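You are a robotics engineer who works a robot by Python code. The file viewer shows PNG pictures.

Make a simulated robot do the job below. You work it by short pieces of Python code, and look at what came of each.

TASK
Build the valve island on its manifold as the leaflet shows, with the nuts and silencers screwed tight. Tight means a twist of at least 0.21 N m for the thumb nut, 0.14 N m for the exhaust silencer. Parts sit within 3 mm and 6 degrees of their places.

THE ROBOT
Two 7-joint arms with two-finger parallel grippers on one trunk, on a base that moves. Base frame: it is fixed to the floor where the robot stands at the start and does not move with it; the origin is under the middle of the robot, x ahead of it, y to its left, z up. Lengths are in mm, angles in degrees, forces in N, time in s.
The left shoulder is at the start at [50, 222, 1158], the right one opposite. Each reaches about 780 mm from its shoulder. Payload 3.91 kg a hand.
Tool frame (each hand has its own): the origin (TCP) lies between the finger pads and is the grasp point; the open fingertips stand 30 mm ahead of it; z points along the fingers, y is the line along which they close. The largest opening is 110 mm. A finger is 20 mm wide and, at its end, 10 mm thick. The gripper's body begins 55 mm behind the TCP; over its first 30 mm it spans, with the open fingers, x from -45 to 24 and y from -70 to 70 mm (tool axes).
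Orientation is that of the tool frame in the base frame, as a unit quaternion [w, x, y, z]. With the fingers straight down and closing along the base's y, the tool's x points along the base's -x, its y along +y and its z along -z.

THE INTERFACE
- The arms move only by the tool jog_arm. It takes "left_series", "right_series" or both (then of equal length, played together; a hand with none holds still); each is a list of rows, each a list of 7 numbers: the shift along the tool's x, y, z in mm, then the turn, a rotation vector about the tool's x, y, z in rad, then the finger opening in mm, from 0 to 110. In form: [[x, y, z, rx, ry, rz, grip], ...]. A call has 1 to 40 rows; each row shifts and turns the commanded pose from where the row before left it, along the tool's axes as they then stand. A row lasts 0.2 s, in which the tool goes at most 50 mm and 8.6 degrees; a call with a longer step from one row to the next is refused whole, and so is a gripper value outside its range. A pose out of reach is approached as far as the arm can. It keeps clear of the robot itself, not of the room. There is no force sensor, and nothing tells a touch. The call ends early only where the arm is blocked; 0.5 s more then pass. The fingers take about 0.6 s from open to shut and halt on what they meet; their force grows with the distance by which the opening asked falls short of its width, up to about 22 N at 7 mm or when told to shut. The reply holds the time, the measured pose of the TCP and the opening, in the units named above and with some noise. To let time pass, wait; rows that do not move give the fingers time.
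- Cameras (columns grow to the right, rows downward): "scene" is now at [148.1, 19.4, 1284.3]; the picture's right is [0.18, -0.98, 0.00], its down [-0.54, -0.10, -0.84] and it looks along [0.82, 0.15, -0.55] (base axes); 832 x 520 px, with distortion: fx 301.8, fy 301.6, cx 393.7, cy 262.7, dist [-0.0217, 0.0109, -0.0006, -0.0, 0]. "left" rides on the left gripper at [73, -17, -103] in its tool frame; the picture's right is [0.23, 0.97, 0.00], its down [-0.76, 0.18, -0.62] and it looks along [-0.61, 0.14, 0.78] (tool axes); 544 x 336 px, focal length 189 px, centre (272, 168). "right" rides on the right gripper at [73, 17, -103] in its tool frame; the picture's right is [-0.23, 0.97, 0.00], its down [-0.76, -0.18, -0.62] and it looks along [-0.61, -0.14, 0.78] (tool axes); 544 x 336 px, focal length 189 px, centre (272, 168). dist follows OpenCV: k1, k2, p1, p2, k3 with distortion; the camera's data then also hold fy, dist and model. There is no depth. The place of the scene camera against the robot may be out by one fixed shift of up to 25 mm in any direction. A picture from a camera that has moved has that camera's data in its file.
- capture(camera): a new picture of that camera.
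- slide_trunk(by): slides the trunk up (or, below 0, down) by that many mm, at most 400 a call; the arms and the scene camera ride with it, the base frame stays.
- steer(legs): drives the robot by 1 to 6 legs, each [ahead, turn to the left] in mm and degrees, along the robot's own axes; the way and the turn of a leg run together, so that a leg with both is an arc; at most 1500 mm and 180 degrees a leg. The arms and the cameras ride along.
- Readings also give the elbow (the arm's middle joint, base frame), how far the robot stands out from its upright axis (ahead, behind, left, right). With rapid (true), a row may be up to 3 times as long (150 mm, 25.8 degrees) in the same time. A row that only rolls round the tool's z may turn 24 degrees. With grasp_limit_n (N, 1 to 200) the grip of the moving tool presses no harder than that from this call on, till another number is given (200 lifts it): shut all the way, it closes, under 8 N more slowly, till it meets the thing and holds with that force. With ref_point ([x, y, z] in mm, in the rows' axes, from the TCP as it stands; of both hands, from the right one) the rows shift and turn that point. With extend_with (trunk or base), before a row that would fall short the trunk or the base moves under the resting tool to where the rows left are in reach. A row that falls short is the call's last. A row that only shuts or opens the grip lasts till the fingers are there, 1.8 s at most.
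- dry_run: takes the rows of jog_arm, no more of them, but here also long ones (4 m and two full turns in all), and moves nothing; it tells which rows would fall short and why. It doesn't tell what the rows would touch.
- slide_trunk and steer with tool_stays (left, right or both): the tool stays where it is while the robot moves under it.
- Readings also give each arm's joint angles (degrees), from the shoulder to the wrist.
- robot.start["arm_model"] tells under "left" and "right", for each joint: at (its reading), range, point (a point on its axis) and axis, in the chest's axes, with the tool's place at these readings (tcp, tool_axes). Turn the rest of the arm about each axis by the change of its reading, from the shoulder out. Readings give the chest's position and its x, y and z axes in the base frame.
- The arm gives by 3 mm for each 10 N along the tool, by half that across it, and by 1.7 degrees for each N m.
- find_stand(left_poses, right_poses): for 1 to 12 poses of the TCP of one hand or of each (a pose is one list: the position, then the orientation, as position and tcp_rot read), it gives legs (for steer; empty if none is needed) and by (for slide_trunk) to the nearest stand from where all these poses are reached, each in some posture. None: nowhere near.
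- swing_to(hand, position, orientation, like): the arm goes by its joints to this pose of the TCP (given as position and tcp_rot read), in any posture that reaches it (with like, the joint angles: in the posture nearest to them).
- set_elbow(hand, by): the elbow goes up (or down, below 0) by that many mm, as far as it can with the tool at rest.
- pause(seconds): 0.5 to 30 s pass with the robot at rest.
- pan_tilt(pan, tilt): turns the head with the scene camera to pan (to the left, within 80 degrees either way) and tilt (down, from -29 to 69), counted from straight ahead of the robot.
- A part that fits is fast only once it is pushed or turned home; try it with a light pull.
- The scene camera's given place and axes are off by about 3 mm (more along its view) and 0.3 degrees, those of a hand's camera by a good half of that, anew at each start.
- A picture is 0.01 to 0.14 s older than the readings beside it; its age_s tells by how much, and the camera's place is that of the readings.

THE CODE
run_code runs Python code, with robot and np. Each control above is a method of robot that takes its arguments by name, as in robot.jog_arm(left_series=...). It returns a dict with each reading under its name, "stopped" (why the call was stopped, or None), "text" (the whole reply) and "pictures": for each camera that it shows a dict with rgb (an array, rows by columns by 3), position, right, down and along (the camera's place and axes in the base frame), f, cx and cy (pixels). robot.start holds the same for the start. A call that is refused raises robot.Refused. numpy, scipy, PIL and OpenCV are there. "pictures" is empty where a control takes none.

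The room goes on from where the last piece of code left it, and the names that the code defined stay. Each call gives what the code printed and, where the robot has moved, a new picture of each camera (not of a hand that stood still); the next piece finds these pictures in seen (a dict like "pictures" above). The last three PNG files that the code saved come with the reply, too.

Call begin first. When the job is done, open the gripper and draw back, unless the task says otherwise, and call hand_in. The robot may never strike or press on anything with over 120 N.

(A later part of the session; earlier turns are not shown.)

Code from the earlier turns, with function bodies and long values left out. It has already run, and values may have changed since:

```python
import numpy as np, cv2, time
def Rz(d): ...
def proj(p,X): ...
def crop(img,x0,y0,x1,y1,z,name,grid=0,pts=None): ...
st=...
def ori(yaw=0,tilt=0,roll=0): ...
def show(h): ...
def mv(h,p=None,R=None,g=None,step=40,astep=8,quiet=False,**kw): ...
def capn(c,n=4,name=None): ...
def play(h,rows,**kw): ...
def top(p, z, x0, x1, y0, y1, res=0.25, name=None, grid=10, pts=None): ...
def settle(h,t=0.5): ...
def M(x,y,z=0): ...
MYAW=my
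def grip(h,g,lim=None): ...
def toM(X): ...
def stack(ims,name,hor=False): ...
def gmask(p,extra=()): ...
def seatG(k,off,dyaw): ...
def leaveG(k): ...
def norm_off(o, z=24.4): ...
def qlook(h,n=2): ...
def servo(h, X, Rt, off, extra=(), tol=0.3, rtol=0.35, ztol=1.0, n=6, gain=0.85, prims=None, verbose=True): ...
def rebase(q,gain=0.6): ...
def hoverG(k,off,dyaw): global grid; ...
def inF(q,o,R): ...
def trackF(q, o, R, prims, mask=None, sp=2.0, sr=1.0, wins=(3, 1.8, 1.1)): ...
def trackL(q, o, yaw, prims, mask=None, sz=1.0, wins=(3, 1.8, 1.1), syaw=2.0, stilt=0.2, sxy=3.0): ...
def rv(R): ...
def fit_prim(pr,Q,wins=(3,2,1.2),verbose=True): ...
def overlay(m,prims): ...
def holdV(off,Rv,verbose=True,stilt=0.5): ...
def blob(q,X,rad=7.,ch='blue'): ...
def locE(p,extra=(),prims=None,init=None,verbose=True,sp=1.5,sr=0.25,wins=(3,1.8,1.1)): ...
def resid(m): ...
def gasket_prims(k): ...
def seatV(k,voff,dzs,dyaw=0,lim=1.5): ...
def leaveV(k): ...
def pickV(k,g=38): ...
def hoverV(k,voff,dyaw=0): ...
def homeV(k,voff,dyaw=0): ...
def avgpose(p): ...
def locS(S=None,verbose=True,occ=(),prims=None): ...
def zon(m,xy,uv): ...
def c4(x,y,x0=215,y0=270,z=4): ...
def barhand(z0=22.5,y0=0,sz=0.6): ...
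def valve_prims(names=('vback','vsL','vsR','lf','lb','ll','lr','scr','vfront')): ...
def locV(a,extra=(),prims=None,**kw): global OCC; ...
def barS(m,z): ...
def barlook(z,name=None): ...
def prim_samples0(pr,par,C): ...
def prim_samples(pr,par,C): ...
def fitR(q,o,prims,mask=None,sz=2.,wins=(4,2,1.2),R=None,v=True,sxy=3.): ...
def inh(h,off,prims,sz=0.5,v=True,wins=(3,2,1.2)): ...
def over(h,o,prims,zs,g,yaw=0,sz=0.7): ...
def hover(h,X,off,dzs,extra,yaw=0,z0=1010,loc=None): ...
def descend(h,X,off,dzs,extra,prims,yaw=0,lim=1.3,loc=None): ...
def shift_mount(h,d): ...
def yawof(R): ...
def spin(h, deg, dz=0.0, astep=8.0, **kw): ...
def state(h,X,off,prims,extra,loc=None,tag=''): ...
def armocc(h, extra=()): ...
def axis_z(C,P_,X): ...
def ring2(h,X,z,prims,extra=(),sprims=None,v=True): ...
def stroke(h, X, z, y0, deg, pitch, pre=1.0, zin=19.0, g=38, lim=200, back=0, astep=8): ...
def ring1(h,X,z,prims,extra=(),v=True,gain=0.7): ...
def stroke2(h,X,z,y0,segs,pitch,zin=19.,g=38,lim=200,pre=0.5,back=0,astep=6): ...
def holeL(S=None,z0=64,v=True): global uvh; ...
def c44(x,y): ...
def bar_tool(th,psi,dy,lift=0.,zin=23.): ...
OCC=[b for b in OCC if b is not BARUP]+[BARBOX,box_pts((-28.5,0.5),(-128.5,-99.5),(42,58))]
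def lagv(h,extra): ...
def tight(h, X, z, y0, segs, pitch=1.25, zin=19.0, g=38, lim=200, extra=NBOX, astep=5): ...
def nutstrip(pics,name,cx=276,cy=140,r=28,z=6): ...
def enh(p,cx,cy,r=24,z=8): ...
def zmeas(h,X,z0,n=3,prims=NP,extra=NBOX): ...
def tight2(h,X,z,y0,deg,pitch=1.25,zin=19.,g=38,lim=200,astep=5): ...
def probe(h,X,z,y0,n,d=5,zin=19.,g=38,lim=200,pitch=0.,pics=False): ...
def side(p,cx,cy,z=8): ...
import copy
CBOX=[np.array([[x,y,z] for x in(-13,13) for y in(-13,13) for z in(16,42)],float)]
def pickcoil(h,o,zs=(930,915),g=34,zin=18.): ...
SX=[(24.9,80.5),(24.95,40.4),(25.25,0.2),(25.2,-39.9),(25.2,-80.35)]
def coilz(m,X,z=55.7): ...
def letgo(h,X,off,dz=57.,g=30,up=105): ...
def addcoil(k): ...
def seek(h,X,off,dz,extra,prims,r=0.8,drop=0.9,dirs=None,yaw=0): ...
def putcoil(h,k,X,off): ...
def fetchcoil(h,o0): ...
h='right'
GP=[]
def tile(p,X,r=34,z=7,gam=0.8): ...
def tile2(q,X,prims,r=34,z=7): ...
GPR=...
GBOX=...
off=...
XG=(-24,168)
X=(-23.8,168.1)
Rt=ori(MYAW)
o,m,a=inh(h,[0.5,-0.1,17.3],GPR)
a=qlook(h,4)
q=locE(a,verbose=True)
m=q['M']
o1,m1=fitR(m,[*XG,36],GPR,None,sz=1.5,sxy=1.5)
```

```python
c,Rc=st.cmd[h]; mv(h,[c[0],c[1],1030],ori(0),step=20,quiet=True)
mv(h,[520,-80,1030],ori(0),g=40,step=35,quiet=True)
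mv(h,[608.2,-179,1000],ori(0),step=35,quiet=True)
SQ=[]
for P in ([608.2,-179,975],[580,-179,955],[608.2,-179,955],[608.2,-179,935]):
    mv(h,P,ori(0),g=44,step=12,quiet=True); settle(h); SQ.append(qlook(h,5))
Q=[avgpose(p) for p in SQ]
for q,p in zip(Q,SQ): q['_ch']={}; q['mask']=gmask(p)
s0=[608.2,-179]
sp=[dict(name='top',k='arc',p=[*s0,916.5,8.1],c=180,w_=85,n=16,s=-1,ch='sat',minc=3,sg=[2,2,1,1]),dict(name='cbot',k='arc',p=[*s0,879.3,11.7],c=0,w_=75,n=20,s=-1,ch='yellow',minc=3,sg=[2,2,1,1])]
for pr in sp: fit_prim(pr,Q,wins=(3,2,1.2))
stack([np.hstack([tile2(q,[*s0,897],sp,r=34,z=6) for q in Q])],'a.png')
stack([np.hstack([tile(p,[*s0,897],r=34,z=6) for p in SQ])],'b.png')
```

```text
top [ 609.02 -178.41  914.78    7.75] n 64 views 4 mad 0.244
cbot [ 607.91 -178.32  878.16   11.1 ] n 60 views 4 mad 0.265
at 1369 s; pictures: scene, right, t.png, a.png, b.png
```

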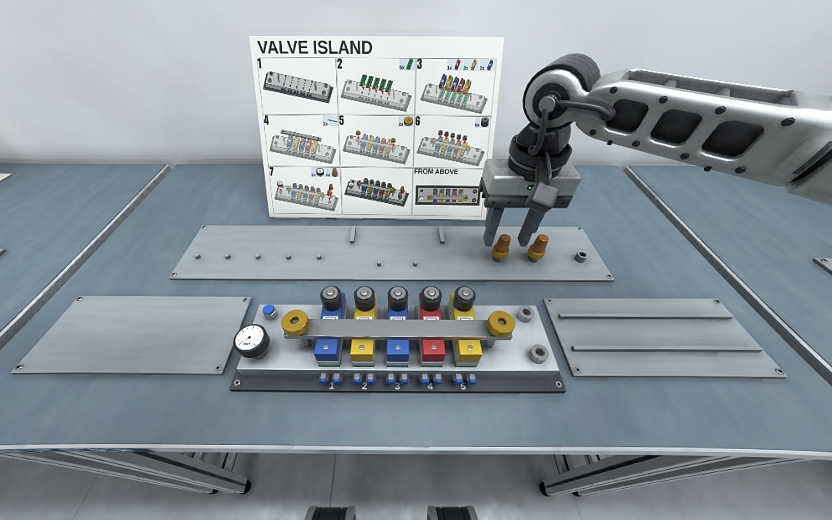

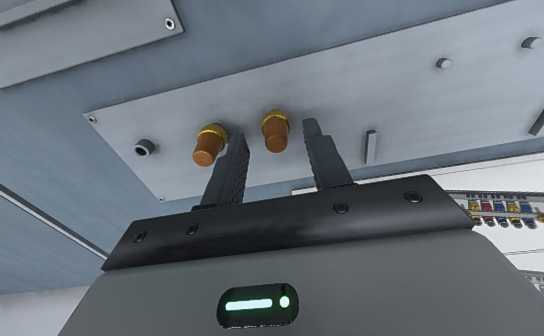

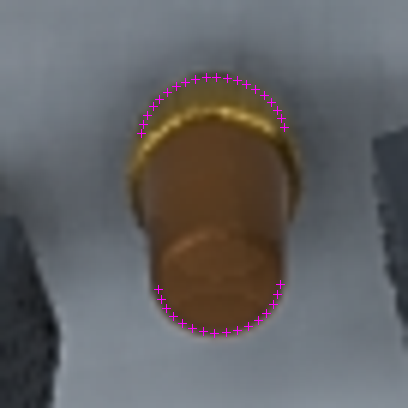

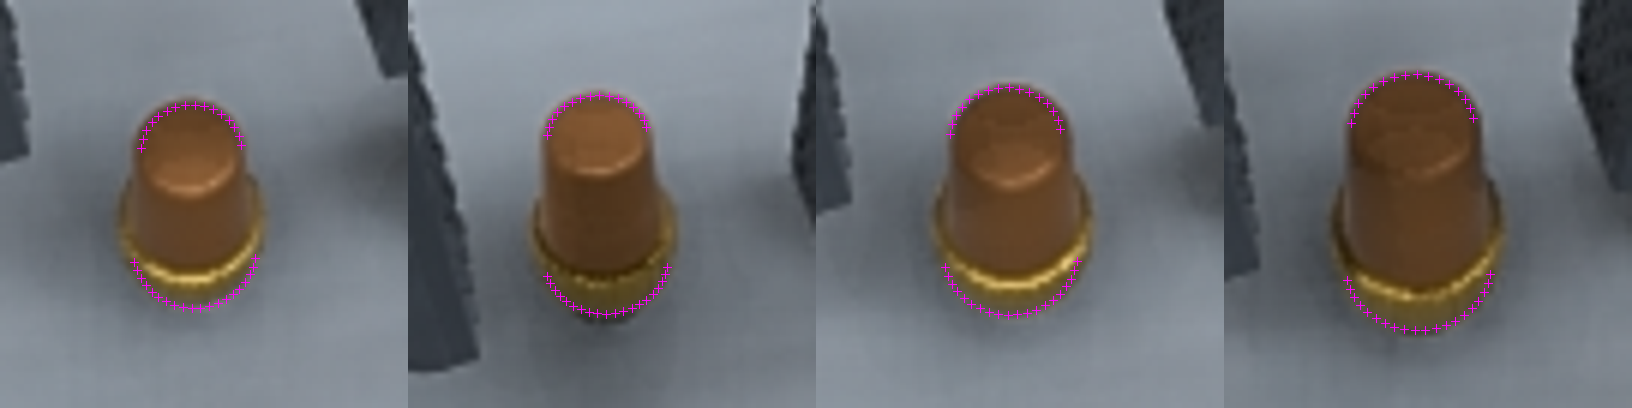

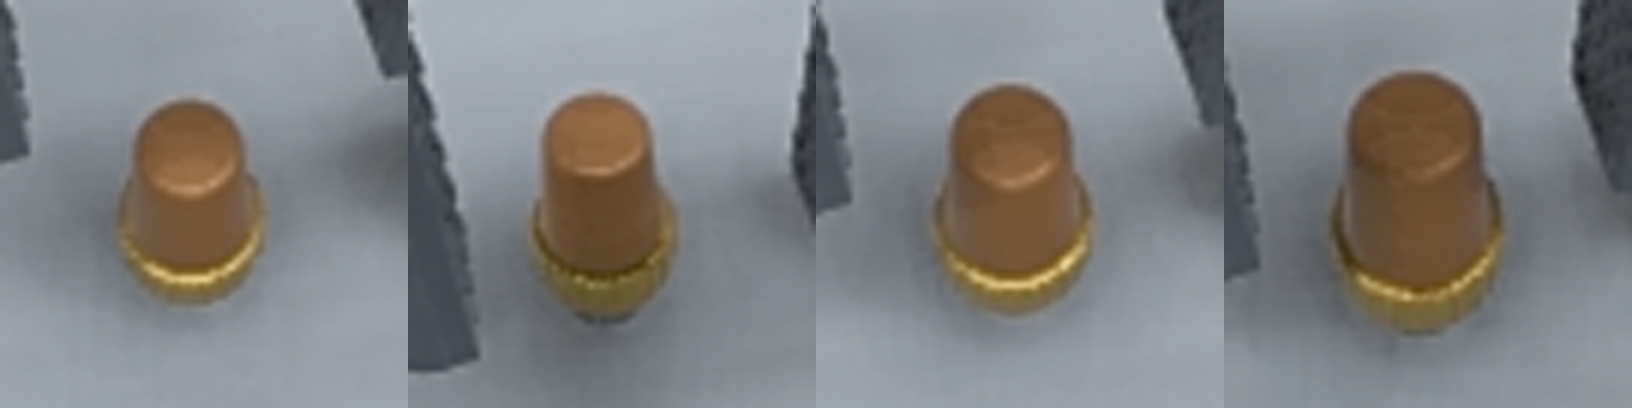

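```python
QA=[avgpose(p) for p in GP+SQ]
for q,p in zip(QA,GP+SQ): q['_ch']={}; q['mask']=gmask(p)
for s0 in ([608.2,-179],[607.9,-238.8]):
    sp=[dict(name='top',k='arc',p=[*s0,916.5,8.2],c=180,w_=85,n=16,s=-1,ch='yellow',minc=3,sg=[2,2,2,1]),dict(name='cbot',k='arc',p=[*s0,879.3,11.7],c=0,w_=75,n=20,s=-1,ch='yellow',minc=3,sg=[2,2,2,1]),
        dict(name='csL',k='arc',p=[*s0,890,12.2],c=105,w_=18,n=5,s=-1,ch='yellow',minc=3,sg=[0.1,0.1,1,1]),dict(name='csR',k='arc',p=[*s0,890,12.2],c=-105,w_=18,n=5,s=-1,ch='yellow',minc=3,sg=[0.1,0.1,1,1])]
    for pr in sp: fit_prim(pr,QA,wins=(3,2,1.2))
    for pr in sp[:2]:
        p2=copy.deepcopy(pr); p2['p']=np.array(p2['p']); p2['p'][:2]=s0; p2['sg']=[0.01,0.01,2,1]; fit_prim(p2,QA,wins=(2,1.2))
```

```text
top [ 608.5  -178.39  916.57    7.58] n 128 views 9 mad 0.385
cbot [ 608.84 -178.27  878.37   11.8 ] n 142 views 10 mad 0.420
csL [ 608.27 -178.95  890.13   12.55] n 45 views 9 mad 0.700
csR [ 608.23 -178.99  890.95   12.7 ] n 40 views 8 mad 0.459
top [ 608.2  -179.    917.11    7.72] n 127 views 9 mad 0.558
cbot [ 608.2  -179.    879.32   11.48] n 142 views 10 mad 0.509
top [ 608.44 -238.41  914.79    8.31] n 93 views 9 mad 0.247
cbot [ 608.34 -238.63  877.03   11.39] n 147 views 10 mad 0.288
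csL [ 608.01 -238.78  889.91   12.52] n 40 views 8 mad 0.623
csR [ 607.85 -238.76  890.62   12.34] n 25 views 5 mad 0.619
top [ 607.9  -238.8   914.52    8.59] n 95 views 9 mad 0.514
cbot [ 607.9  -238.8   877.15   11.12] n 144 views 10 mad 0.380
at 1369 s; pictures: none, as the robot has not moved
```

```python
SPR=[dict(name='top',k='arc',p=[0,0,37.8,8.0],c=180,w_=85,n=16,s=-1,ch='yellow',minc=3),dict(name='cbot',k='arc',p=[0,0,0,11.55],c=0,w_=70,n=20,s=-1,ch='yellow',minc=3)]
SBOX=[np.array([[x,y,z] for x in(-13,13) for y in(-13,13) for z in(15,31)],float),np.array([[x,y,z] for x in(-10,10) for y in(-10,10) for z in(-12,20)],float),np.array([[x,y,z] for x in(-6,6) for y in(-6,6) for z in(28,42)],float)]
def picksil(h,o,weak=False,zin=28.5):
    o=over(h,o,SPR,(935,918),38,sz=0.3)
    mv(h,[o[0],o[1],o[2]+zin],ori(0),step=4,quiet=True); settle(h)
    o1,m,a=inh(h,[0,0,zin],SPR,sz=0.4); print(a['tcp']-a['cmd'][0])
    if abs(o1[0])>0.5 or abs(o1[1])>0.6:
        c,Rc=st.cmd[h]; mv(h,c+Rc@[o1[0],o1[1],0],Rc,step=2,quiet=True); settle(h); o1,m,a=inh(h,[0,0,zin],SPR,sz=0.4)
    c,Rc=st.cmd[h]
    if weak:
        grip(h,0,2); settle(h); o2,m,a=inh(h,[o1[0],0,o1[2]],SPR,sz=0.4)
        mv(h,c+[0,0,3.5],Rc,step=1,quiet=True); settle(h); o3,m,a=inh(h,o2,SPR,sz=2.); print('weak lift',a['tcp']-c)
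        mv(h,c,Rc,step=1,quiet=True); settle(h); grip(h,34,200); settle(h); o1,m,a=inh(h,[0,0,zin],SPR,sz=0.4)
    grip(h,0,200); settle(h); o2,m,a=inh(h,[o1[0],0,o1[2]],SPR,sz=0.4); z_=a['tcp'][2]
    for dz in (3,14,30):
        mv(h,c+[0,0,dz],Rc,step=2 if dz<20 else 6,quiet=True); settle(h); off,m,a=inh(h,o2,SPR,sz=0.4)
    print('tcp z at grasp',z_,c[2]); return off,m,a
off,m,a=picksil(h,[608.4,-178.5,878.3],weak=True)
crop(a,235,105,315,190,10,'a.png',pts=overlay(m,SPR))
S=capn('scene',4); crop(S,460,195,560,275,10,'b.png')
```

```text
ring [ 608.75 -177.3   877.88] 32 0.26 [0.15 0.1  0.26]
  meas-cmd [-0.97 -1.46  1.3 ]
ring [ 608.57 -177.31  877.59] 35 0.18 [0.15 0.08 0.23]
  meas-cmd [-1.12 -0.94  1.2 ]
 in hand [ 0.13 -0.11 29.12] 36 0.31 [0.19 0.08 0.25]
[-0.48 -1.49  1.41]
 grip right 0 -> 24.8
 in hand [-0.14  0.19 29.37] 36 0.17 [0.18 0.08 0.24]
 in hand [-0.4   0.14 29.73] 36 0.12 [0.21 0.08 0.3 ]
weak lift [-0.51 -1.59  4.81]
 grip right 34 -> 33.7
 in hand [ 0.01  0.2  29.14] 36 0.22 [0.18 0.08 0.24]
 grip right 0 -> 24.1
 in hand [-0.17  0.13 29.4 ] 36 0.20 [0.18 0.08 0.24]
 in hand [-0.33  0.15 29.67] 36 0.22 [0.18 0.08 0.25]
 in hand [-0.16  0.16 29.54] 36 0.18 [0.17 0.08 0.24]
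 in hand [-0.37  0.06 29.76] 36 0.13 [0.17 0.08 0.24]
tcp z at grasp 907.8 906.0883922488985
at 1385 s; pictures: scene, right, a.png, b.png
```

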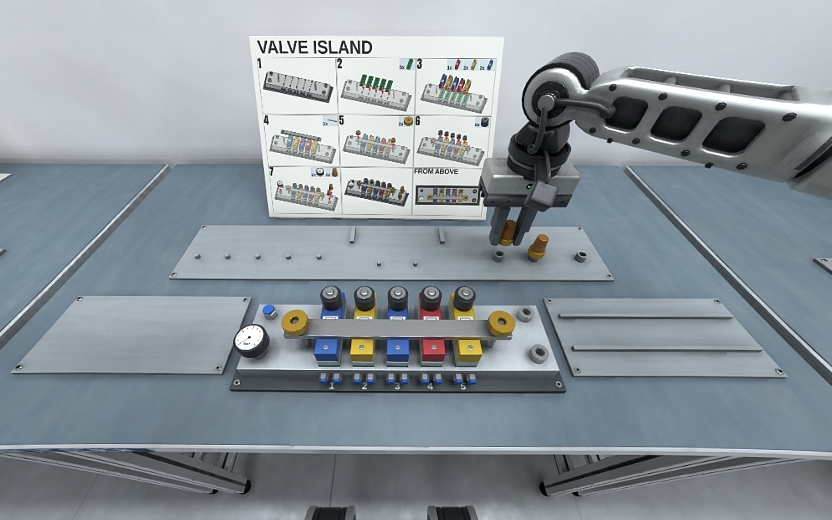

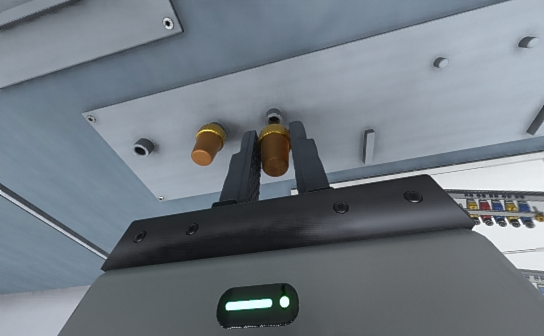

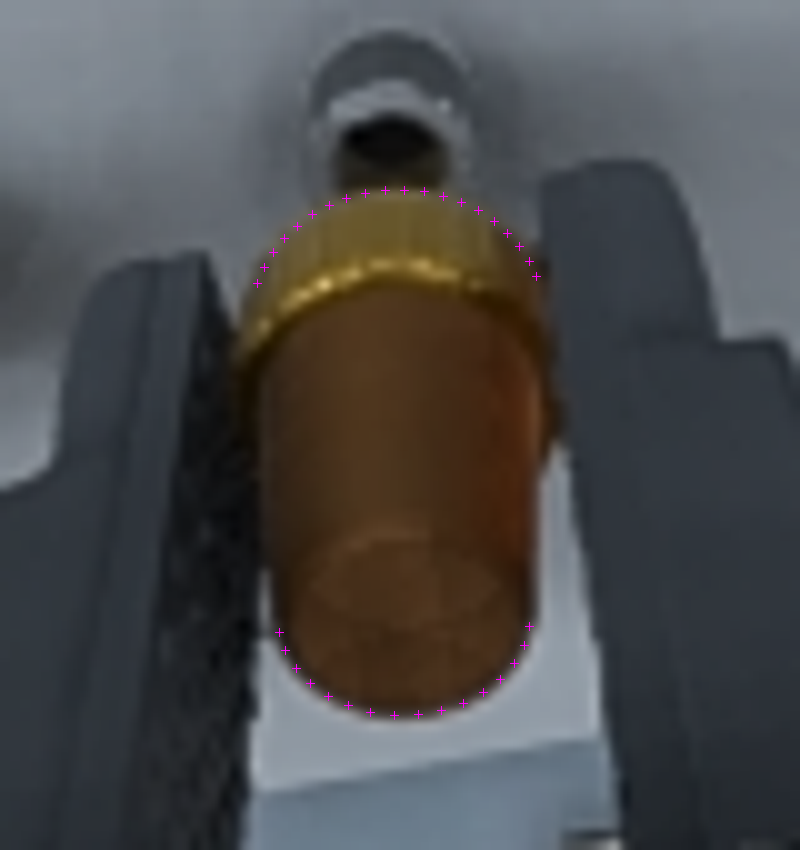

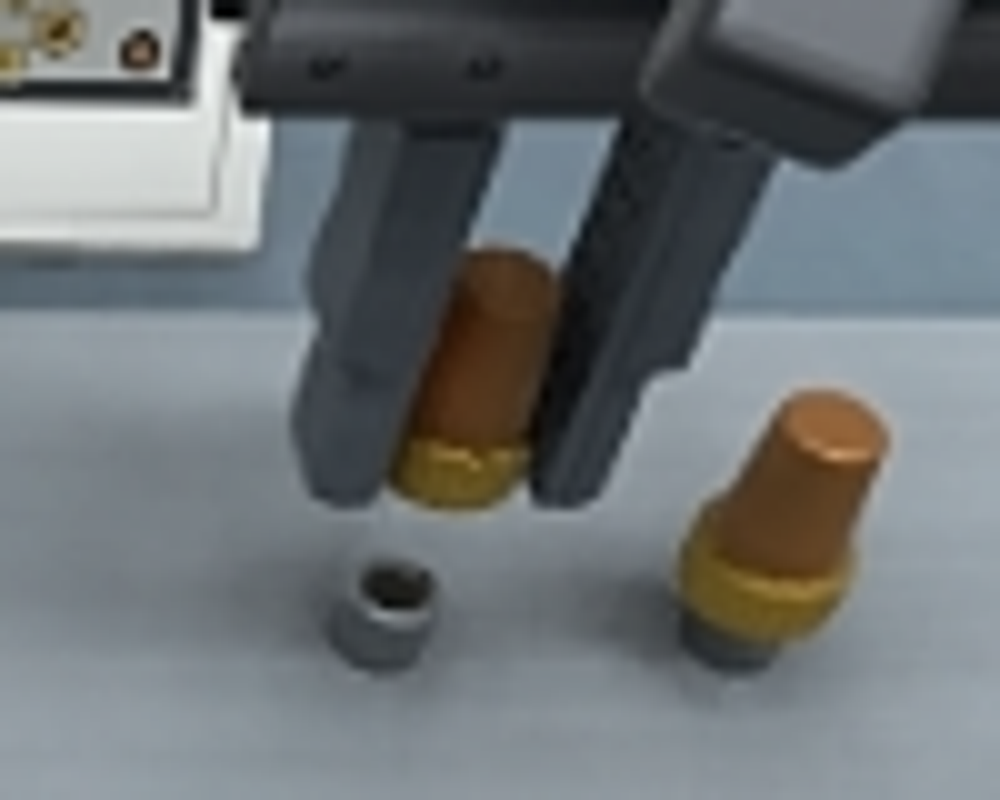

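```python
offS=off.copy()
c,Rc=st.cmd['right']; mv('right',[c[0],c[1],1000],Rc,step=15,quiet=True); mv('right',[540,-330,1020],Rc,step=30,quiet=True)
h='left'
def around(h,k,first=True):
    X=SX[k]; o0=np.array([0,0,18.5])
    q=hover(h,(X[0]-0.3,X[1]),o0,[88,74,72],[],z0=1015 if first else None)
    mv(h,M(X[0]-0.3,X[1],56.6+18.5),ori(MYAW),step=3,quiet=True); settle(h)
    a=qlook(h,3); q=locE(a,CBOX,verbose=False); rebase(q,0.7); print('hand',toM(q['T'][0])-[*X,0],'coil',coilz(q['M'],X))
    mv(h,M(X[0]-0.3,X[1],56.6+18.5),ori(MYAW),step=3,quiet=True); settle(h)
def handcoil(h,X,tag):
    settle(h); a=qlook(h,4); q=locE(a,CBOX,verbose=False); o1,za=coilz(q['M'],X); t=toM(q['T'][0])
    print(tag,'hand z %.2f (cmd %.2f)'%(t[2],toM(st.cmd[h][0])[2]),'xy',t[:2]-X,'coil on axis %.2f'%za[0],'w',st.w[h]); return t[2],za[0],q
def pulltest(h,k,lim=2):
    X=SX[k]; grip(h,0,lim); t0,z0,q=handcoil(h,X,'gripped')
    for i in range(6):
        c,Rc=st.cmd[h]; mv(h,c+[0,0,0.55],Rc,step=1,quiet=True); t,z,q=handcoil(h,X,' pull')
        if z-z0>0.7 or t-t0>1.6: break
    print('hand rose %.2f, coil rose %.2f'%(t-t0,z-z0)); return t-t0,z-z0
mv(h,[440,200,1030],ori(0),g=28,step=35,quiet=True)
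around(h,0); pulltest(h,0)
```

```text
88 part [-0.14 -0.09 87.62] rot [ 0.2  -0.04  0.12] n 108 mad 0.16 sd [0.31 0.44 0.22]
74 part [ 0.16  0.1  72.33] rot [ 0.25 -0.06  0.07] n 95 mad 0.16 sd [0.27 0.53 0.44]
72 part [ 0.27 -0.6  72.34] rot [ 0.09 -0.13 -0.28] n 95 mad 0.19 sd [0.27 0.53 0.39]
hand [-0.65  0.56 75.35] coil (array([-0.85, -0.4 , 56.19]), (np.float64(54.70571917254519), np.float64(0.20255459679639853)))
 grip left 0 -> 24.3
gripped hand z 75.32 (cmd 75.10) xy [-0.52 -0.22] coil on axis 54.77 w 24.3
 pull hand z 75.33 (cmd 75.65) xy [-0.51 -0.2 ] coil on axis 54.79 w 24.3
 pull hand z 75.39 (cmd 76.20) xy [-0.52 -0.22] coil on axis 54.86 w 24.3
 pull hand z 75.43 (cmd 76.75) xy [-0.5  -0.25] coil on axis 54.81 w 24.3
 pull hand z 75.44 (cmd 77.30) xy [-0.47  0.  ] coil on axis 54.91 w 24.3
 pull hand z 76.61 (cmd 77.85) xy [-0.47 -0.15] coil on axis 54.95 w 24.9
 pull hand z 76.74 (cmd 78.40) xy [-0.51 -0.16] coil on axis 54.97 w 24.9
hand rose 1.42, coil rose 0.19
at 1405 s; pictures: scene, right, left
```

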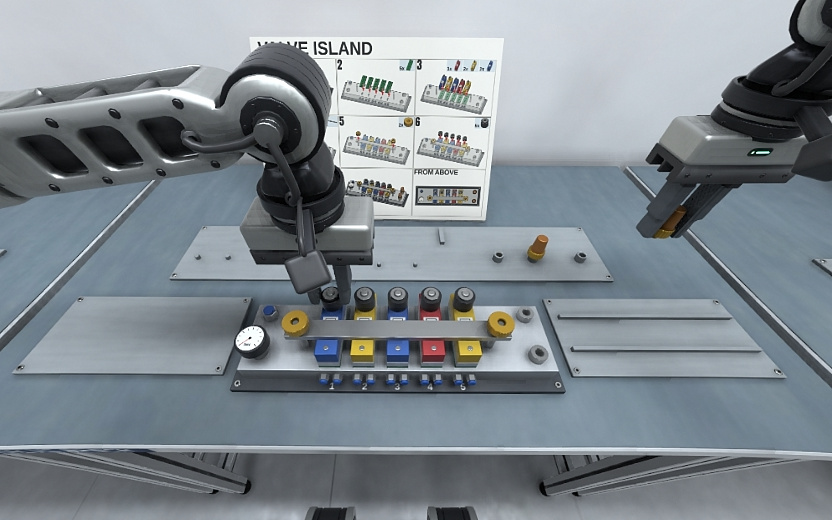

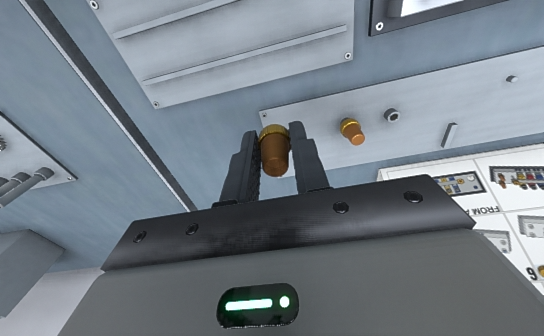

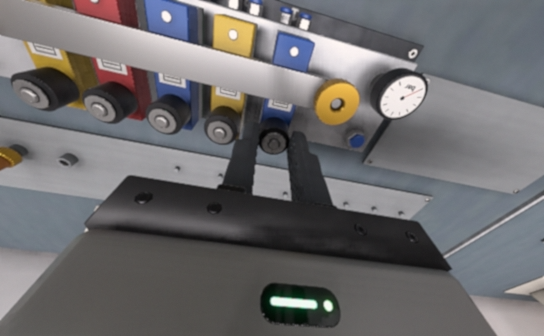

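```python
def leave(h,k):
    grip(h,28,200); c,Rc=st.cmd[h]; mv(h,c+[0,0,28],Rc,step=6,quiet=True)
leave(h,0)
RES={}
for k in (1,2,3,4):
    print('coil',k+1)
    around(h,k,first=False); RES[k]=pulltest(h,k)
    if RES[k][1]>0.6: break
    leave(h,k)
print(RES)
```

```text
grip left 28 -> 27.7
coil 2
88 part [ 0.12  0.88 88.19] rot [-0.21 -0.05  0.24] n 139 mad 0.16 sd [0.3  0.43 0.13]
74 part [ 0.28  0.43 73.9 ] rot [-0.24 -0.05  0.24] n 132 mad 0.18 sd [0.26 0.42 0.13]
72 part [ 0.39  0.21 71.84] rot [-0.18  0.   -0.24] n 132 mad 0.22 sd [0.26 0.4  0.13]
hand [-0.07  0.09 75.16] coil (array([-0.55,  0.06, 56.18]), (np.float64(55.3270056730687), np.float64(0.18834925931886312)))
 grip left 0 -> 24.4
gripped hand z 75.20 (cmd 75.10) xy [-0.63  0.01] coil on axis 55.24 w 24.4
 pull hand z 75.20 (cmd 75.65) xy [-0.65  0.03] coil on axis 55.22 w 24.4
 pull hand z 75.35 (cmd 76.20) xy [-0.64 -0.05] coil on axis 55.26 w 24.4
 pull hand z 75.47 (cmd 76.75) xy [-0.64  0.01] coil on axis 55.29 w 24.4
 pull hand z 77.77 (cmd 77.30) xy [-0.44  0.13] coil on axis 55.29 w 24.9
hand rose 2.57, coil rose 0.05
 grip left 28 -> 28.4
coil 3
88 part [-0.2   0.02 88.06] rot [-0.02 -0.05  0.23] n 171 mad 0.21 sd [0.29 0.48 0.11]
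74 part [ 0.2   0.02 73.78] rot [-0.01  0.02  0.26] n 151 mad 0.19 sd [0.27 0.44 0.16]
72 part [ 0.24  0.36 71.74] rot [-0.07  0.05 -0.25] n 154 mad 0.19 sd [0.27 0.44 0.16]
hand [-0.65  0.02 75.3 ] coil (array([-0.83, -0.16, 56.75]), (np.float64(55.37277198391466), np.float64(0.035136331811127755)))
 grip left 0 -> 24.6
gripped hand z 75.22 (cmd 75.10) xy [-0.37 -0.41] coil on axis 55.40 w 24.6
 pull hand z 75.19 (cmd 75.65) xy [-0.36 -0.46] coil on axis 55.34 w 24.6
 pull hand z 75.26 (cmd 76.20) xy [-0.39 -0.4 ] coil on axis 55.38 w 24.6
 pull hand z 75.26 (cmd 76.75) xy [-0.39 -0.42] coil on axis 55.37 w 24.6
 pull hand z 76.16 (cmd 77.30) xy [-0.3  -0.21] coil on axis 55.45 w 24.7
 pull hand z 76.25 (cmd 77.85) xy [-0.38 -0.31] coil on axis 55.41 w 25.1
 pull hand z 77.06 (cmd 78.40) xy [-0.22 -0.19] coil on axis 55.53 w 24.8
hand rose 1.84, coil rose 0.13
 grip left 28 -> 27.8
coil 4
88 part [ 0.26 -0.46 88.24] rot [0.32 0.16 0.04] n 195 mad 0.23 sd [0.29 0.34 0.2 ]
74 part [ 0.29  0.12 74.11] rot [0.37 0.09 0.06] n 191 mad 0.22 sd [0.25 0.32 0.18]
72 part [ 0.17  0.12 71.4 ] rot [-0.17  0.07  0.07] n 191 mad 0.20 sd [0.24 0.31 0.18]
hand [-0.75 -0.16 74.45] coil (array([-0.43, -0.13, 56.6 ]), (np.float64(55.9019393245605), np.float64(0.02605848490520144)))
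 grip left 0 -> 25.0
gripped hand z 75.44 (cmd 75.10) xy [-0.41 -0.27] coil on axis 55.98 w 24.6
 pull hand z 75.43 (cmd 75.65) xy [-0.43 -0.27] coil on axis 55.94 w 24.6
 pull hand z 75.48 (cmd 76.20) xy [-0.45 -0.2 ] coil on axis 55.99 w 24.6
 pull hand z 75.48 (cmd 76.75) xy [-0.46 -0.2 ] coil on axis 55.98 w 24.6
 pull hand z 76.47 (cmd 77.30) xy [ 0.08 -0.15] coil on axis 55.94 w 24.6
 pull hand z 76.62 (cmd 77.85) xy [ 0.07 -0.09] coil on axis 55.99 w 24.6
 pull hand z 77.39 (cmd 78.40) xy [ 0.31 -0.17] coil on axis 55.97 w 24.6
hand rose 1.95, coil rose -0.01
 grip left 28 -> 28.0
coil 5
88 part [-0.04  0.62 88.45] rot [-0.1   0.14  0.06] n 220 mad 0.20 sd [0.29 0.27 0.23]
74 part [-0.03  0.25 73.36] rot [-0.09  0.12  0.06] n 223 mad 0.19 sd [0.24 0.23 0.2 ]
72 part [ 0.1   0.22 71.84] rot [-0.09  0.12  0.08] n 220 mad 0.20 sd [0.23 0.22 0.2 ]
hand [ 0.06 -0.28 74.49] coil (array([-0.5 , -0.22, 56.52]), (np.float64(55.657158693275576), np.float64(0.09687018144797643)))
 grip left 0 -> 23.4
gripped hand z 74.50 (cmd 75.10) xy [-0.86 -0.31] coil on axis 55.60 w 23.5
 pull hand z 75.26 (cmd 75.65) xy [-0.73 -0.38] coil on axis 55.57 w 23.4
 pull hand z 75.41 (cmd 76.20) xy [-0.85 -0.43] coil on axis 55.47 w 23.4
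 pull hand z 76.40 (cmd 76.75) xy [-0.71 -0.32] coil on axis 55.71 w 23.6
hand rose 1.90, coil rose 0.12
 grip left 28 -> 27.5
{1: (np.float64(2.5677357353041543), np.float64(0.04683700699636972)), 2: (np.float64(1.8412220005327526), np.float64(0.1341666243604891)), 3: (np.float64(1.9536315216137154), np.float64(-0.009745853948516014)), 4: (np.float64(1.9019900739408513), np.float64(0.11767742805446346))}
at 1470 s; pictures: scene, left
```

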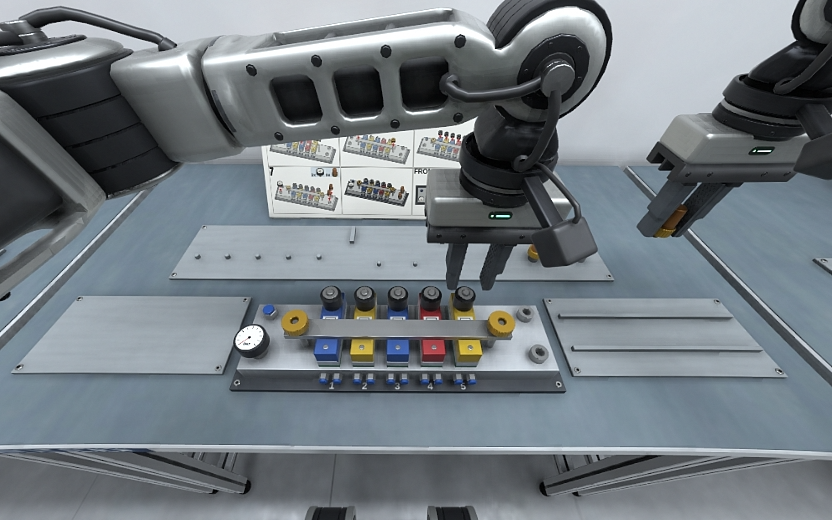

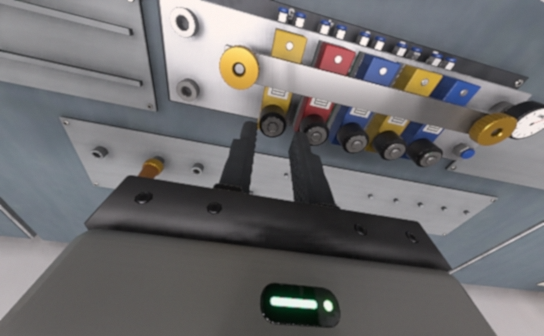

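```python
c,Rc=st.cmd['left']; mv('left',[c[0],c[1],1040],ori(0),step=20,quiet=True); mv('left',[440,400,1060],ori(0),g=44,step=40,quiet=True)
h='right'; XB=(28.03,-168.0); XF=(-27.9,-168.0)
off,m,a=inh(h,offS,SPR,sz=0.4)
q=hover(h,XB,off,[70,45,32,28,27],SBOX,z0=1020)
print(st.j[h])
crop(q,235,85,315,185,9,'a.png')
S=capn('scene',4); crop(S,480,270,580,360,10,'b.png')
```

```text
in hand [-0.76 -0.14 30.09] 36 0.18 [0.17 0.08 0.25]
70 part [-1.54 -0.54 72.16] rot [-0.06 -0.22 -0.03] n 85 mad 0.17 sd [0.3  0.4  0.29]
45 part [-0.64 -0.38 44.9 ] rot [-0.01 -0.17  0.05] n 71 mad 0.21 sd [0.23 0.33 0.3 ]
Traceback (most recent call last):
  File "code162", line 4, in <module>
    q=hover(h,XB,off,[70,45,32,28,27],SBOX,z0=1020)
  File "code88", line 10, in hover
    assert q['n']>60 and np.linalg.norm(t-st.cmd[h][0])<5,(q['n'],t-st.cmd[h][0])
           ^^^^^^^^^^^^^^^^^^^^^^^^^^^^^^^^^^^^^^^^^^^^^^
AssertionError: (59, array([-0.6 , -0.4 , -0.16]))
at 1481 s; pictures: scene, right, left
```

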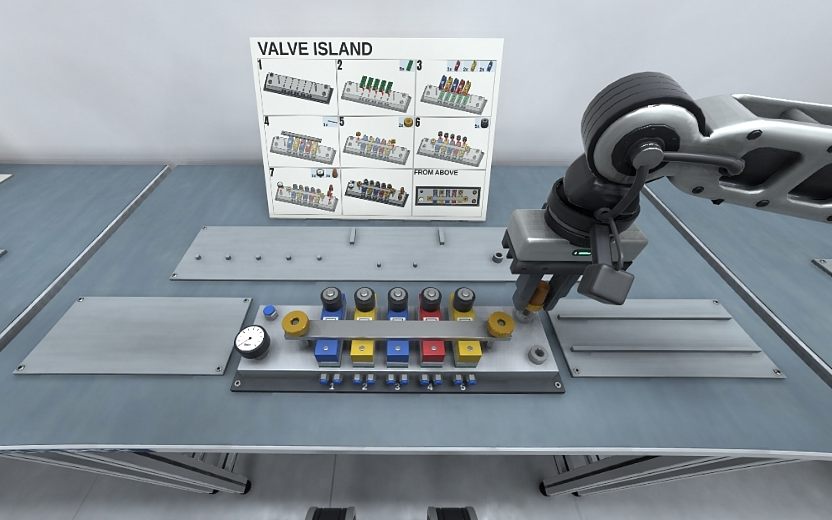

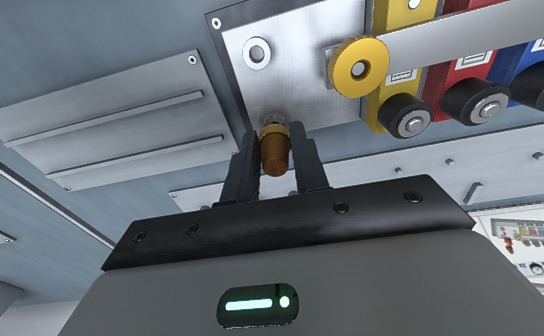

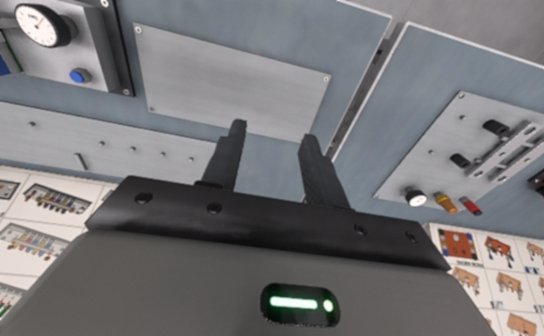

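```python
def hover2(h,X,off,dzs,extra,nmin=35):
    Rt=ori(MYAW)
    for i,dz in enumerate(dzs):
        mv(h,M(X[0],X[1],dz)-Rt@off,Rt,step=3,quiet=True); settle(h)
        a=qlook(h,3); q=locE(a,extra,verbose=False); t,R=q['T']
        assert q['n']>nmin and np.linalg.norm(t-st.cmd[h][0])<4,(q['n'],t-st.cmd[h][0])
        print(dz,'part',toM(t+R@off)-[X[0],X[1],0],'rot',rv(R@Rt.T),'n',q['n'],'mad %.2f'%q['rms'],'sd',q['M']['sd'][:3])
        rebase(q,0.5)
    return q
off=np.array([-0.4,0.0,29.7])
q=hover2(h,XB,off,[32,29,27.5],SBOX)
print(st.j[h]); resid(q['M'])
o,m,a=inh(h,off,SPR,sz=0.3)
th=np.linspace(0,2*np.pi,24,endpoint=False)
pts=np.vstack([proj(q['M'],np.c_[XB[0]+r*np.cos(th),XB[1]+r*np.sin(th),z+0*th]) for r,z in((10,0),(4.85,11.7))])
crop(q,235,85,315,185,9,'a.png',pts=pts)
S=capn('scene',4); crop(S,480,270,580,360,10,'b.png')
```

```text
32 part [-0.81 -0.28 32.27] rot [ 0.01 -0.25  0.03] n 59 mad 0.16 sd [0.19 0.29 0.29]
29 part [-0.15 -0.08 28.85] rot [-0.04  0.21  0.15] n 58 mad 0.22 sd [0.19 0.28 0.28]
27.5 part [-0.09 -0.11 27.39] rot [-0.04  0.2   0.14] n 57 mad 0.21 sd [0.19 0.27 0.28]
[  79.3   51.9  -81.6  124.2  -95.    94.  -107.6]
{'front': (12, -0.18), 'back': (7, 0.02), 'endR': (17, -0.04), 'baseF': (3, -0.07), 'exF': (8, -0.34), 'scr-1-1': (10, 0.06)}
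 in hand [-0.37  0.11 29.74] 36 0.17 [0.16 0.08 0.21]
at 1485 s; pictures: scene, right, a.png, b.png
```

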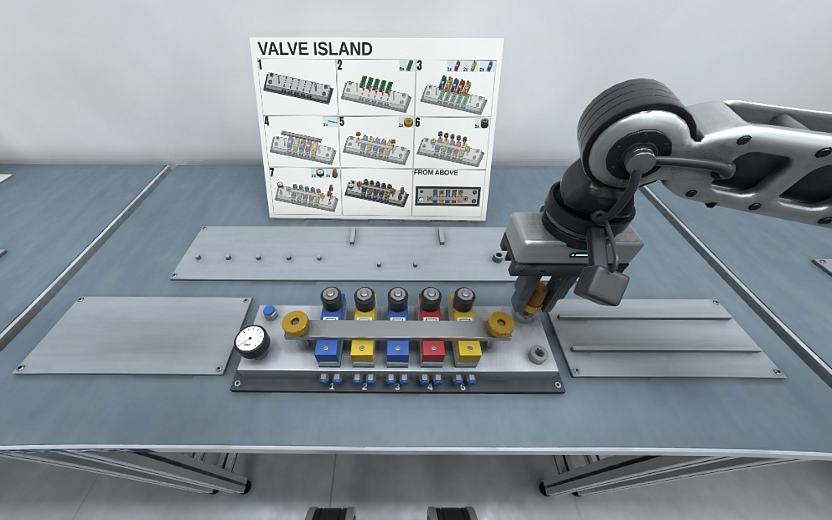

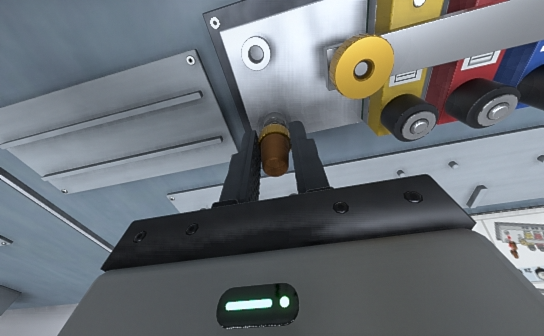

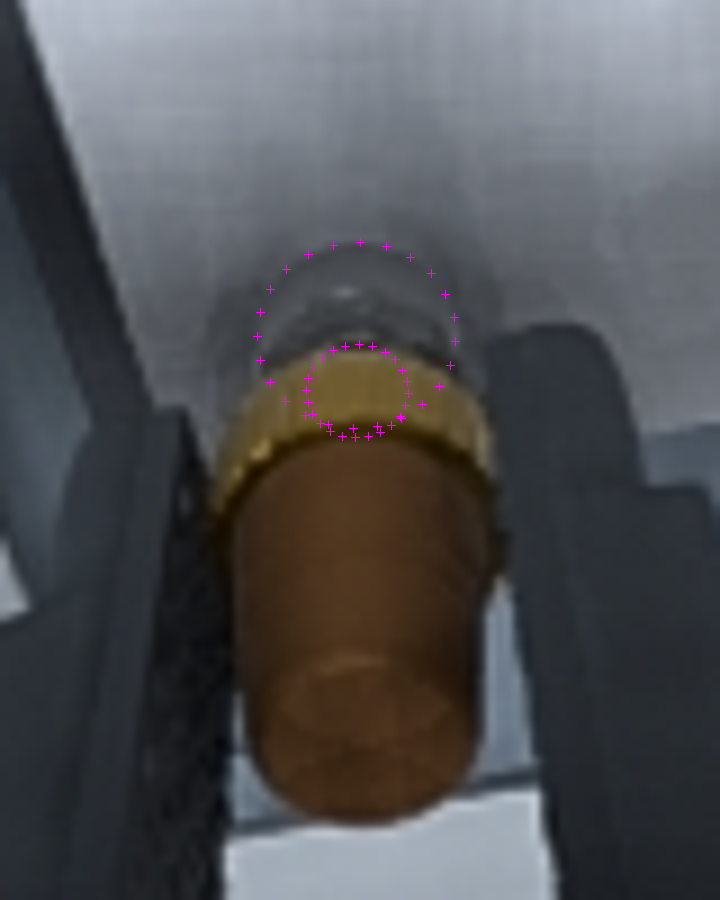

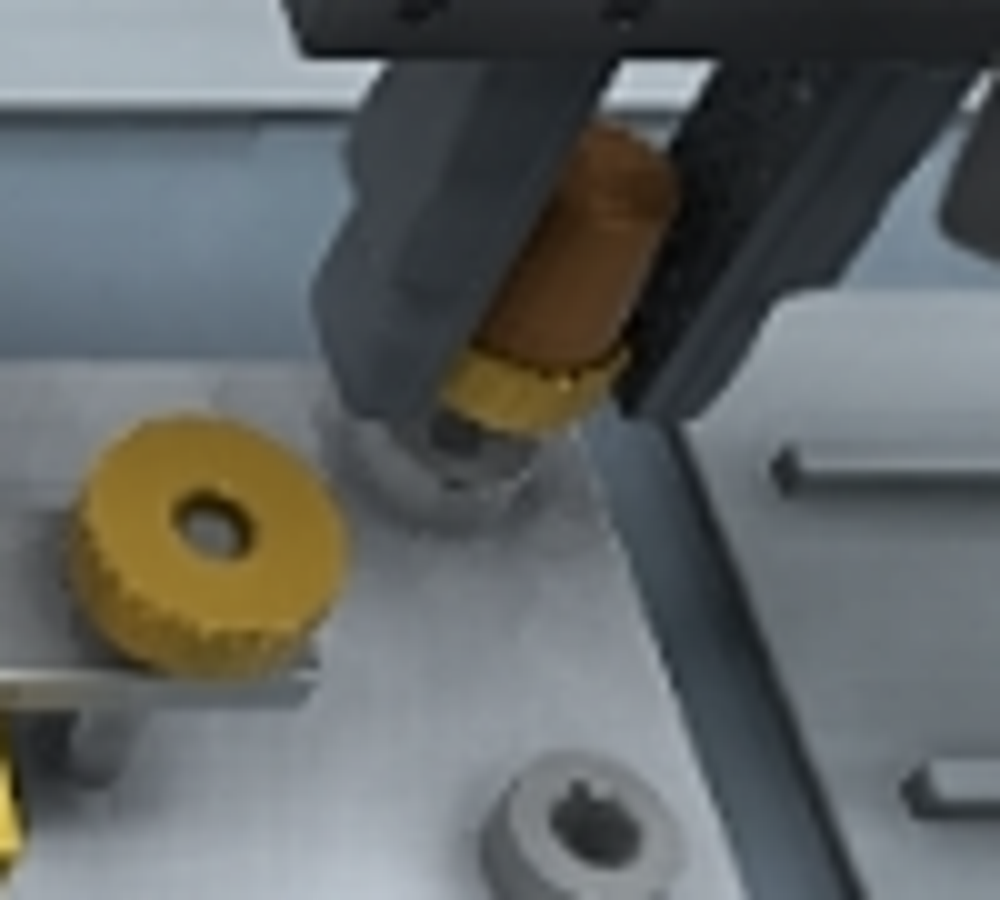

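```python
q=descend(h,XB,off,[25,23.5,22,20.5,19,17.5,16,14.5,13,11.5],SBOX,SPR,lim=1.7)
crop(q,235,85,315,185,9,'a.png')
S=capn('scene',4); crop(S,480,270,580,360,10,'b.png')
```

```text
25 true-cmd [-0.14 -0.42  0.25] meas-cmd [1.45 0.3  0.26] in hand [-0.29  0.09 29.64] part [-0.22 -0.11 25.32]
23.5 true-cmd [-0.11 -0.62  0.19] meas-cmd [ 1.28 -0.59 -0.24] in hand [-0.35  0.1  29.64] part [-0.16 -0.25 23.75]
22 true-cmd [-0.22 -0.69  0.19] meas-cmd [ 1.55 -1.41 -1.14] in hand [-0.31  0.16 29.44] part [-0.3  -0.26 22.46]
20.5 true-cmd [-0.09 -0.8   0.23] meas-cmd [ 1.2  -1.19 -0.94] in hand [-0.23  0.12 29.38] part [-0.26 -0.42 21.05]
19 true-cmd [-0.22 -0.74  0.64] meas-cmd [ 1.93  1.2  -0.04] in hand [-0.2   0.13 29.4 ] part [-0.37 -0.36 19.93]
17.5 true-cmd [-0.5  -0.47  0.87] meas-cmd [ 1.36  0.01 -0.14] in hand [-0.35  0.08 29.58] part [-0.54 -0.13 18.49]
16 true-cmd [-0.83 -0.1   0.41] meas-cmd [ 0.28 -0.08  0.46] in hand [-0.4   0.12 29.88] part [-0.85  0.26 16.23]
14.5 true-cmd [-0.86 -0.08  1.97] meas-cmd [ 0.28 -0.08  1.96] in hand [-0.4   0.11 29.9 ] part [-0.87  0.29 16.27]
stalled
at 1494 s; pictures: scene, right, a.png, b.png
```

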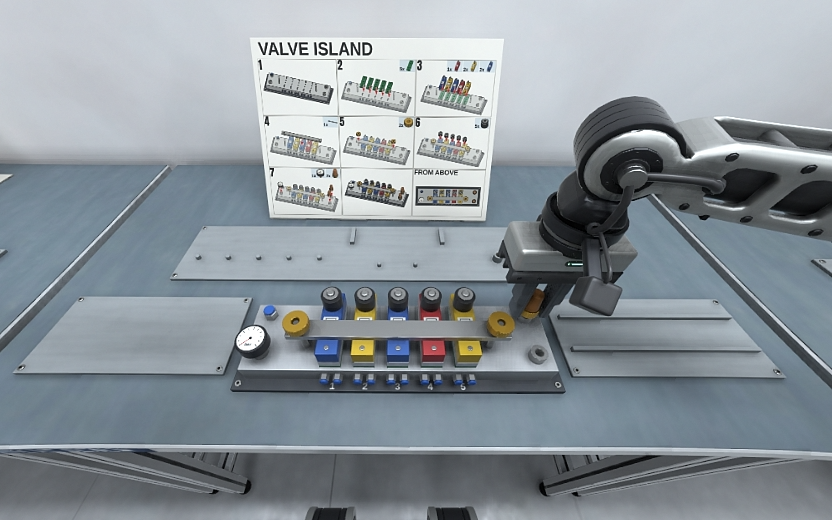

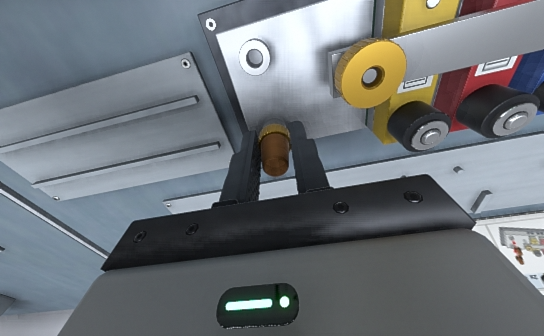

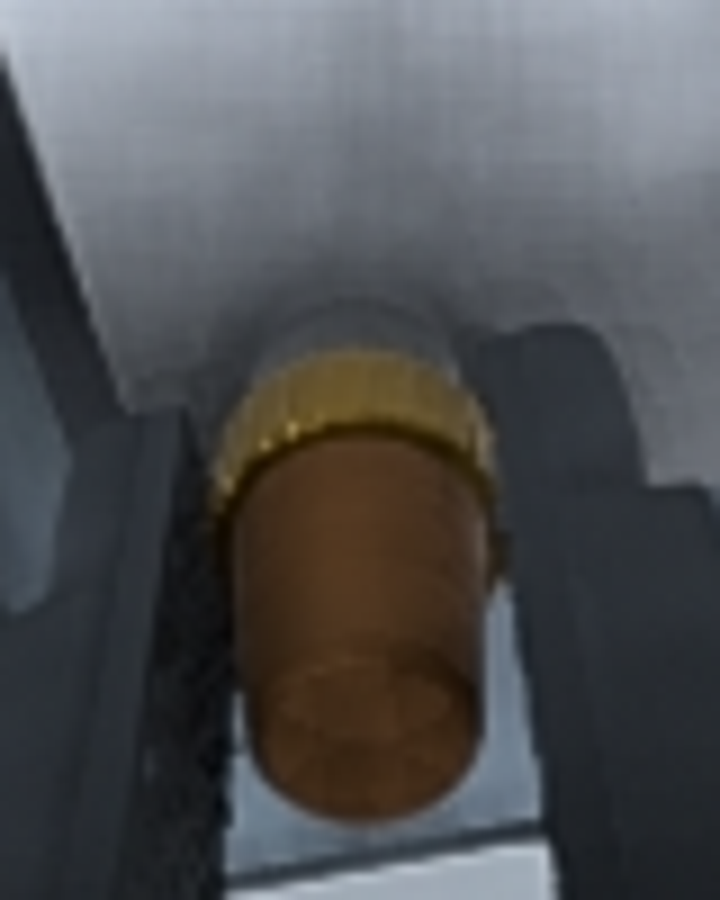

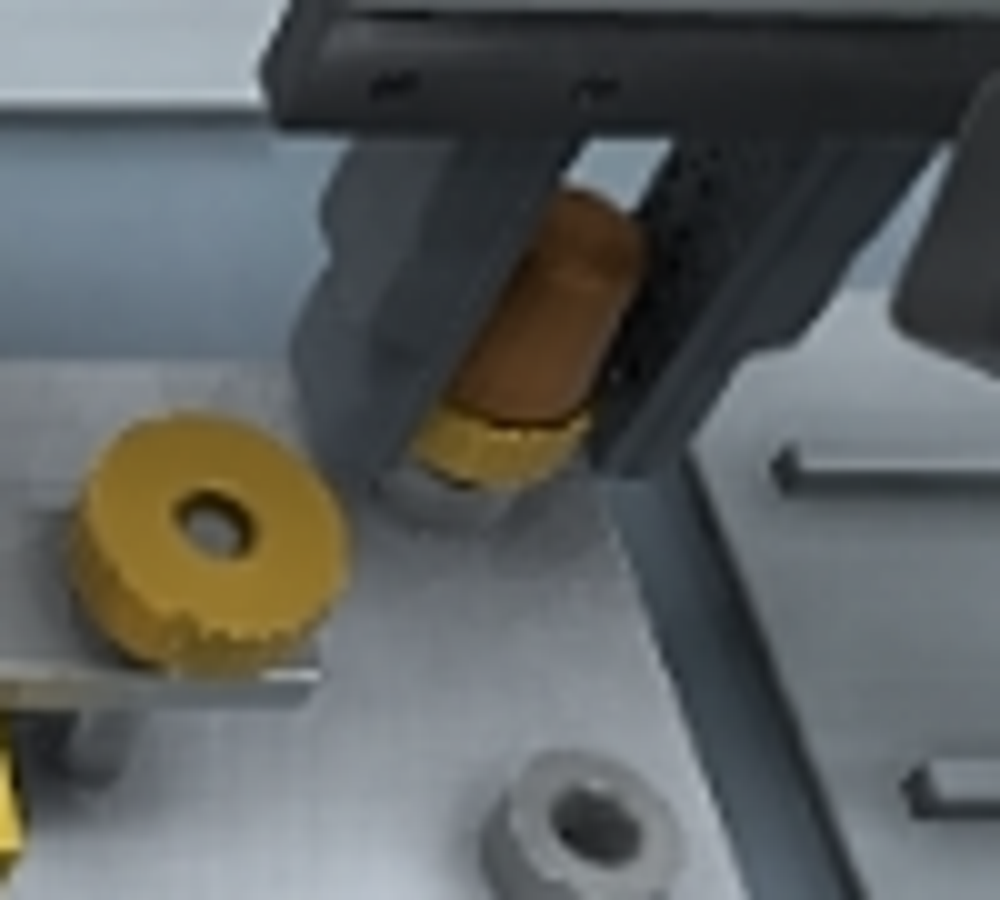

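```python
def spinE(h,deg,dz,e,astep=7.):
    n=int(np.ceil(abs(deg)/astep)); c,Rc=st.cmd[h]; e=np.array([e[0],e[1],0.]); s=e-Rz(deg/n)@e
    rows=[[float(s[0]),float(s[1]),dz/n,0,0,float(np.radians(deg/n)),float(st.grip[h])] for i in range(n)]
    r,ok=play(h,rows); Rn=Rc@Rz(deg); st.cmd[h]=(c+Rc@e-Rn@e+Rc@[0,0,dz],Rn)
    if not ok: show(h); raise RuntimeError('spin stopped')
def sil(h,X,z,n=2,gain=0.4):
    zs=[]
    for i in range(n):
        settle(h); a=qlook(h,4); q=locE(a,SBOX,verbose=False,init=(a['tcp'],a['R'])); m=q['M']; m['_ch']={}
        o1,m1=fitR(m,[X[0],X[1],z],SPR,None,sz=1.5,v=False,sxy=1.5); o2,m2=fitR(m,[X[0],X[1],o1[2]],SPR,None,sz=2.5,v=False,sxy=0.01)
        print('  free',o1-[*X,0],'on axis %.2f'%o2[2],'n',q['n'],m1['n'],'mad %.2f'%m1['rms'],'true-cmd',q['T'][0]-st.cmd[h][0],rv(q['T'][1]@st.cmd[h][1].T))
        rebase(q,gain); zs.append(o2[2])
    return float(np.mean(zs)),a
c,Rc=st.cmd[h]; mv(h,c+[-0.7,0,0.5],Rc,step=1,quiet=True)
for d in (90,90,85):
    spinE(h,d,1.25*d/360,(-1.0,0.1)); c,Rc=st.cmd[h]; print('meas-cmd',st.meas[h][0]-c,rv(st.meas[h][1]@Rc.T),st.w[h],st.j[h][6])
grip(h,33,200); spin(h,-265,0,astep=20); st.yaw=0
mv(h,M(*XB,15+29),ori(MYAW),step=2,quiet=True)
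z,a=sil(h,XB,15,3); print(z)
crop(a,235,85,315,185,9,'a.png')
```

```text
meas-cmd [ 0.32 -0.72  1.37] [ 0.23 -0.12 -0.18] 24.1 -17.5
meas-cmd [ 0.28 -0.13  0.68] [ 0.2   0.55 -0.23] 24.1 71.9
meas-cmd [ 0.81  1.04 -0.02] [ 0.36  0.29 -0.09] 24.1 156.5
 grip right 33 -> 32.8
  free [-0.84  0.07 15.12] on axis 14.07 n 58 36 mad 0.13 true-cmd [-0.6  -0.38  1.43] [ 0.17 -0.05  0.08]
  free [-0.8   0.09 15.14] on axis 14.09 n 54 36 mad 0.10 true-cmd [-0.38 -0.18  0.9 ] [0.08 0.01 0.05]
  free [-0.76  0.14 15.06] on axis 14.09 n 54 36 mad 0.10 true-cmd [-0.21 -0.13  0.54] [ 0.06 -0.01  0.04]
14.086424932174603
at 1509 s; pictures: scene, right, a.png
```

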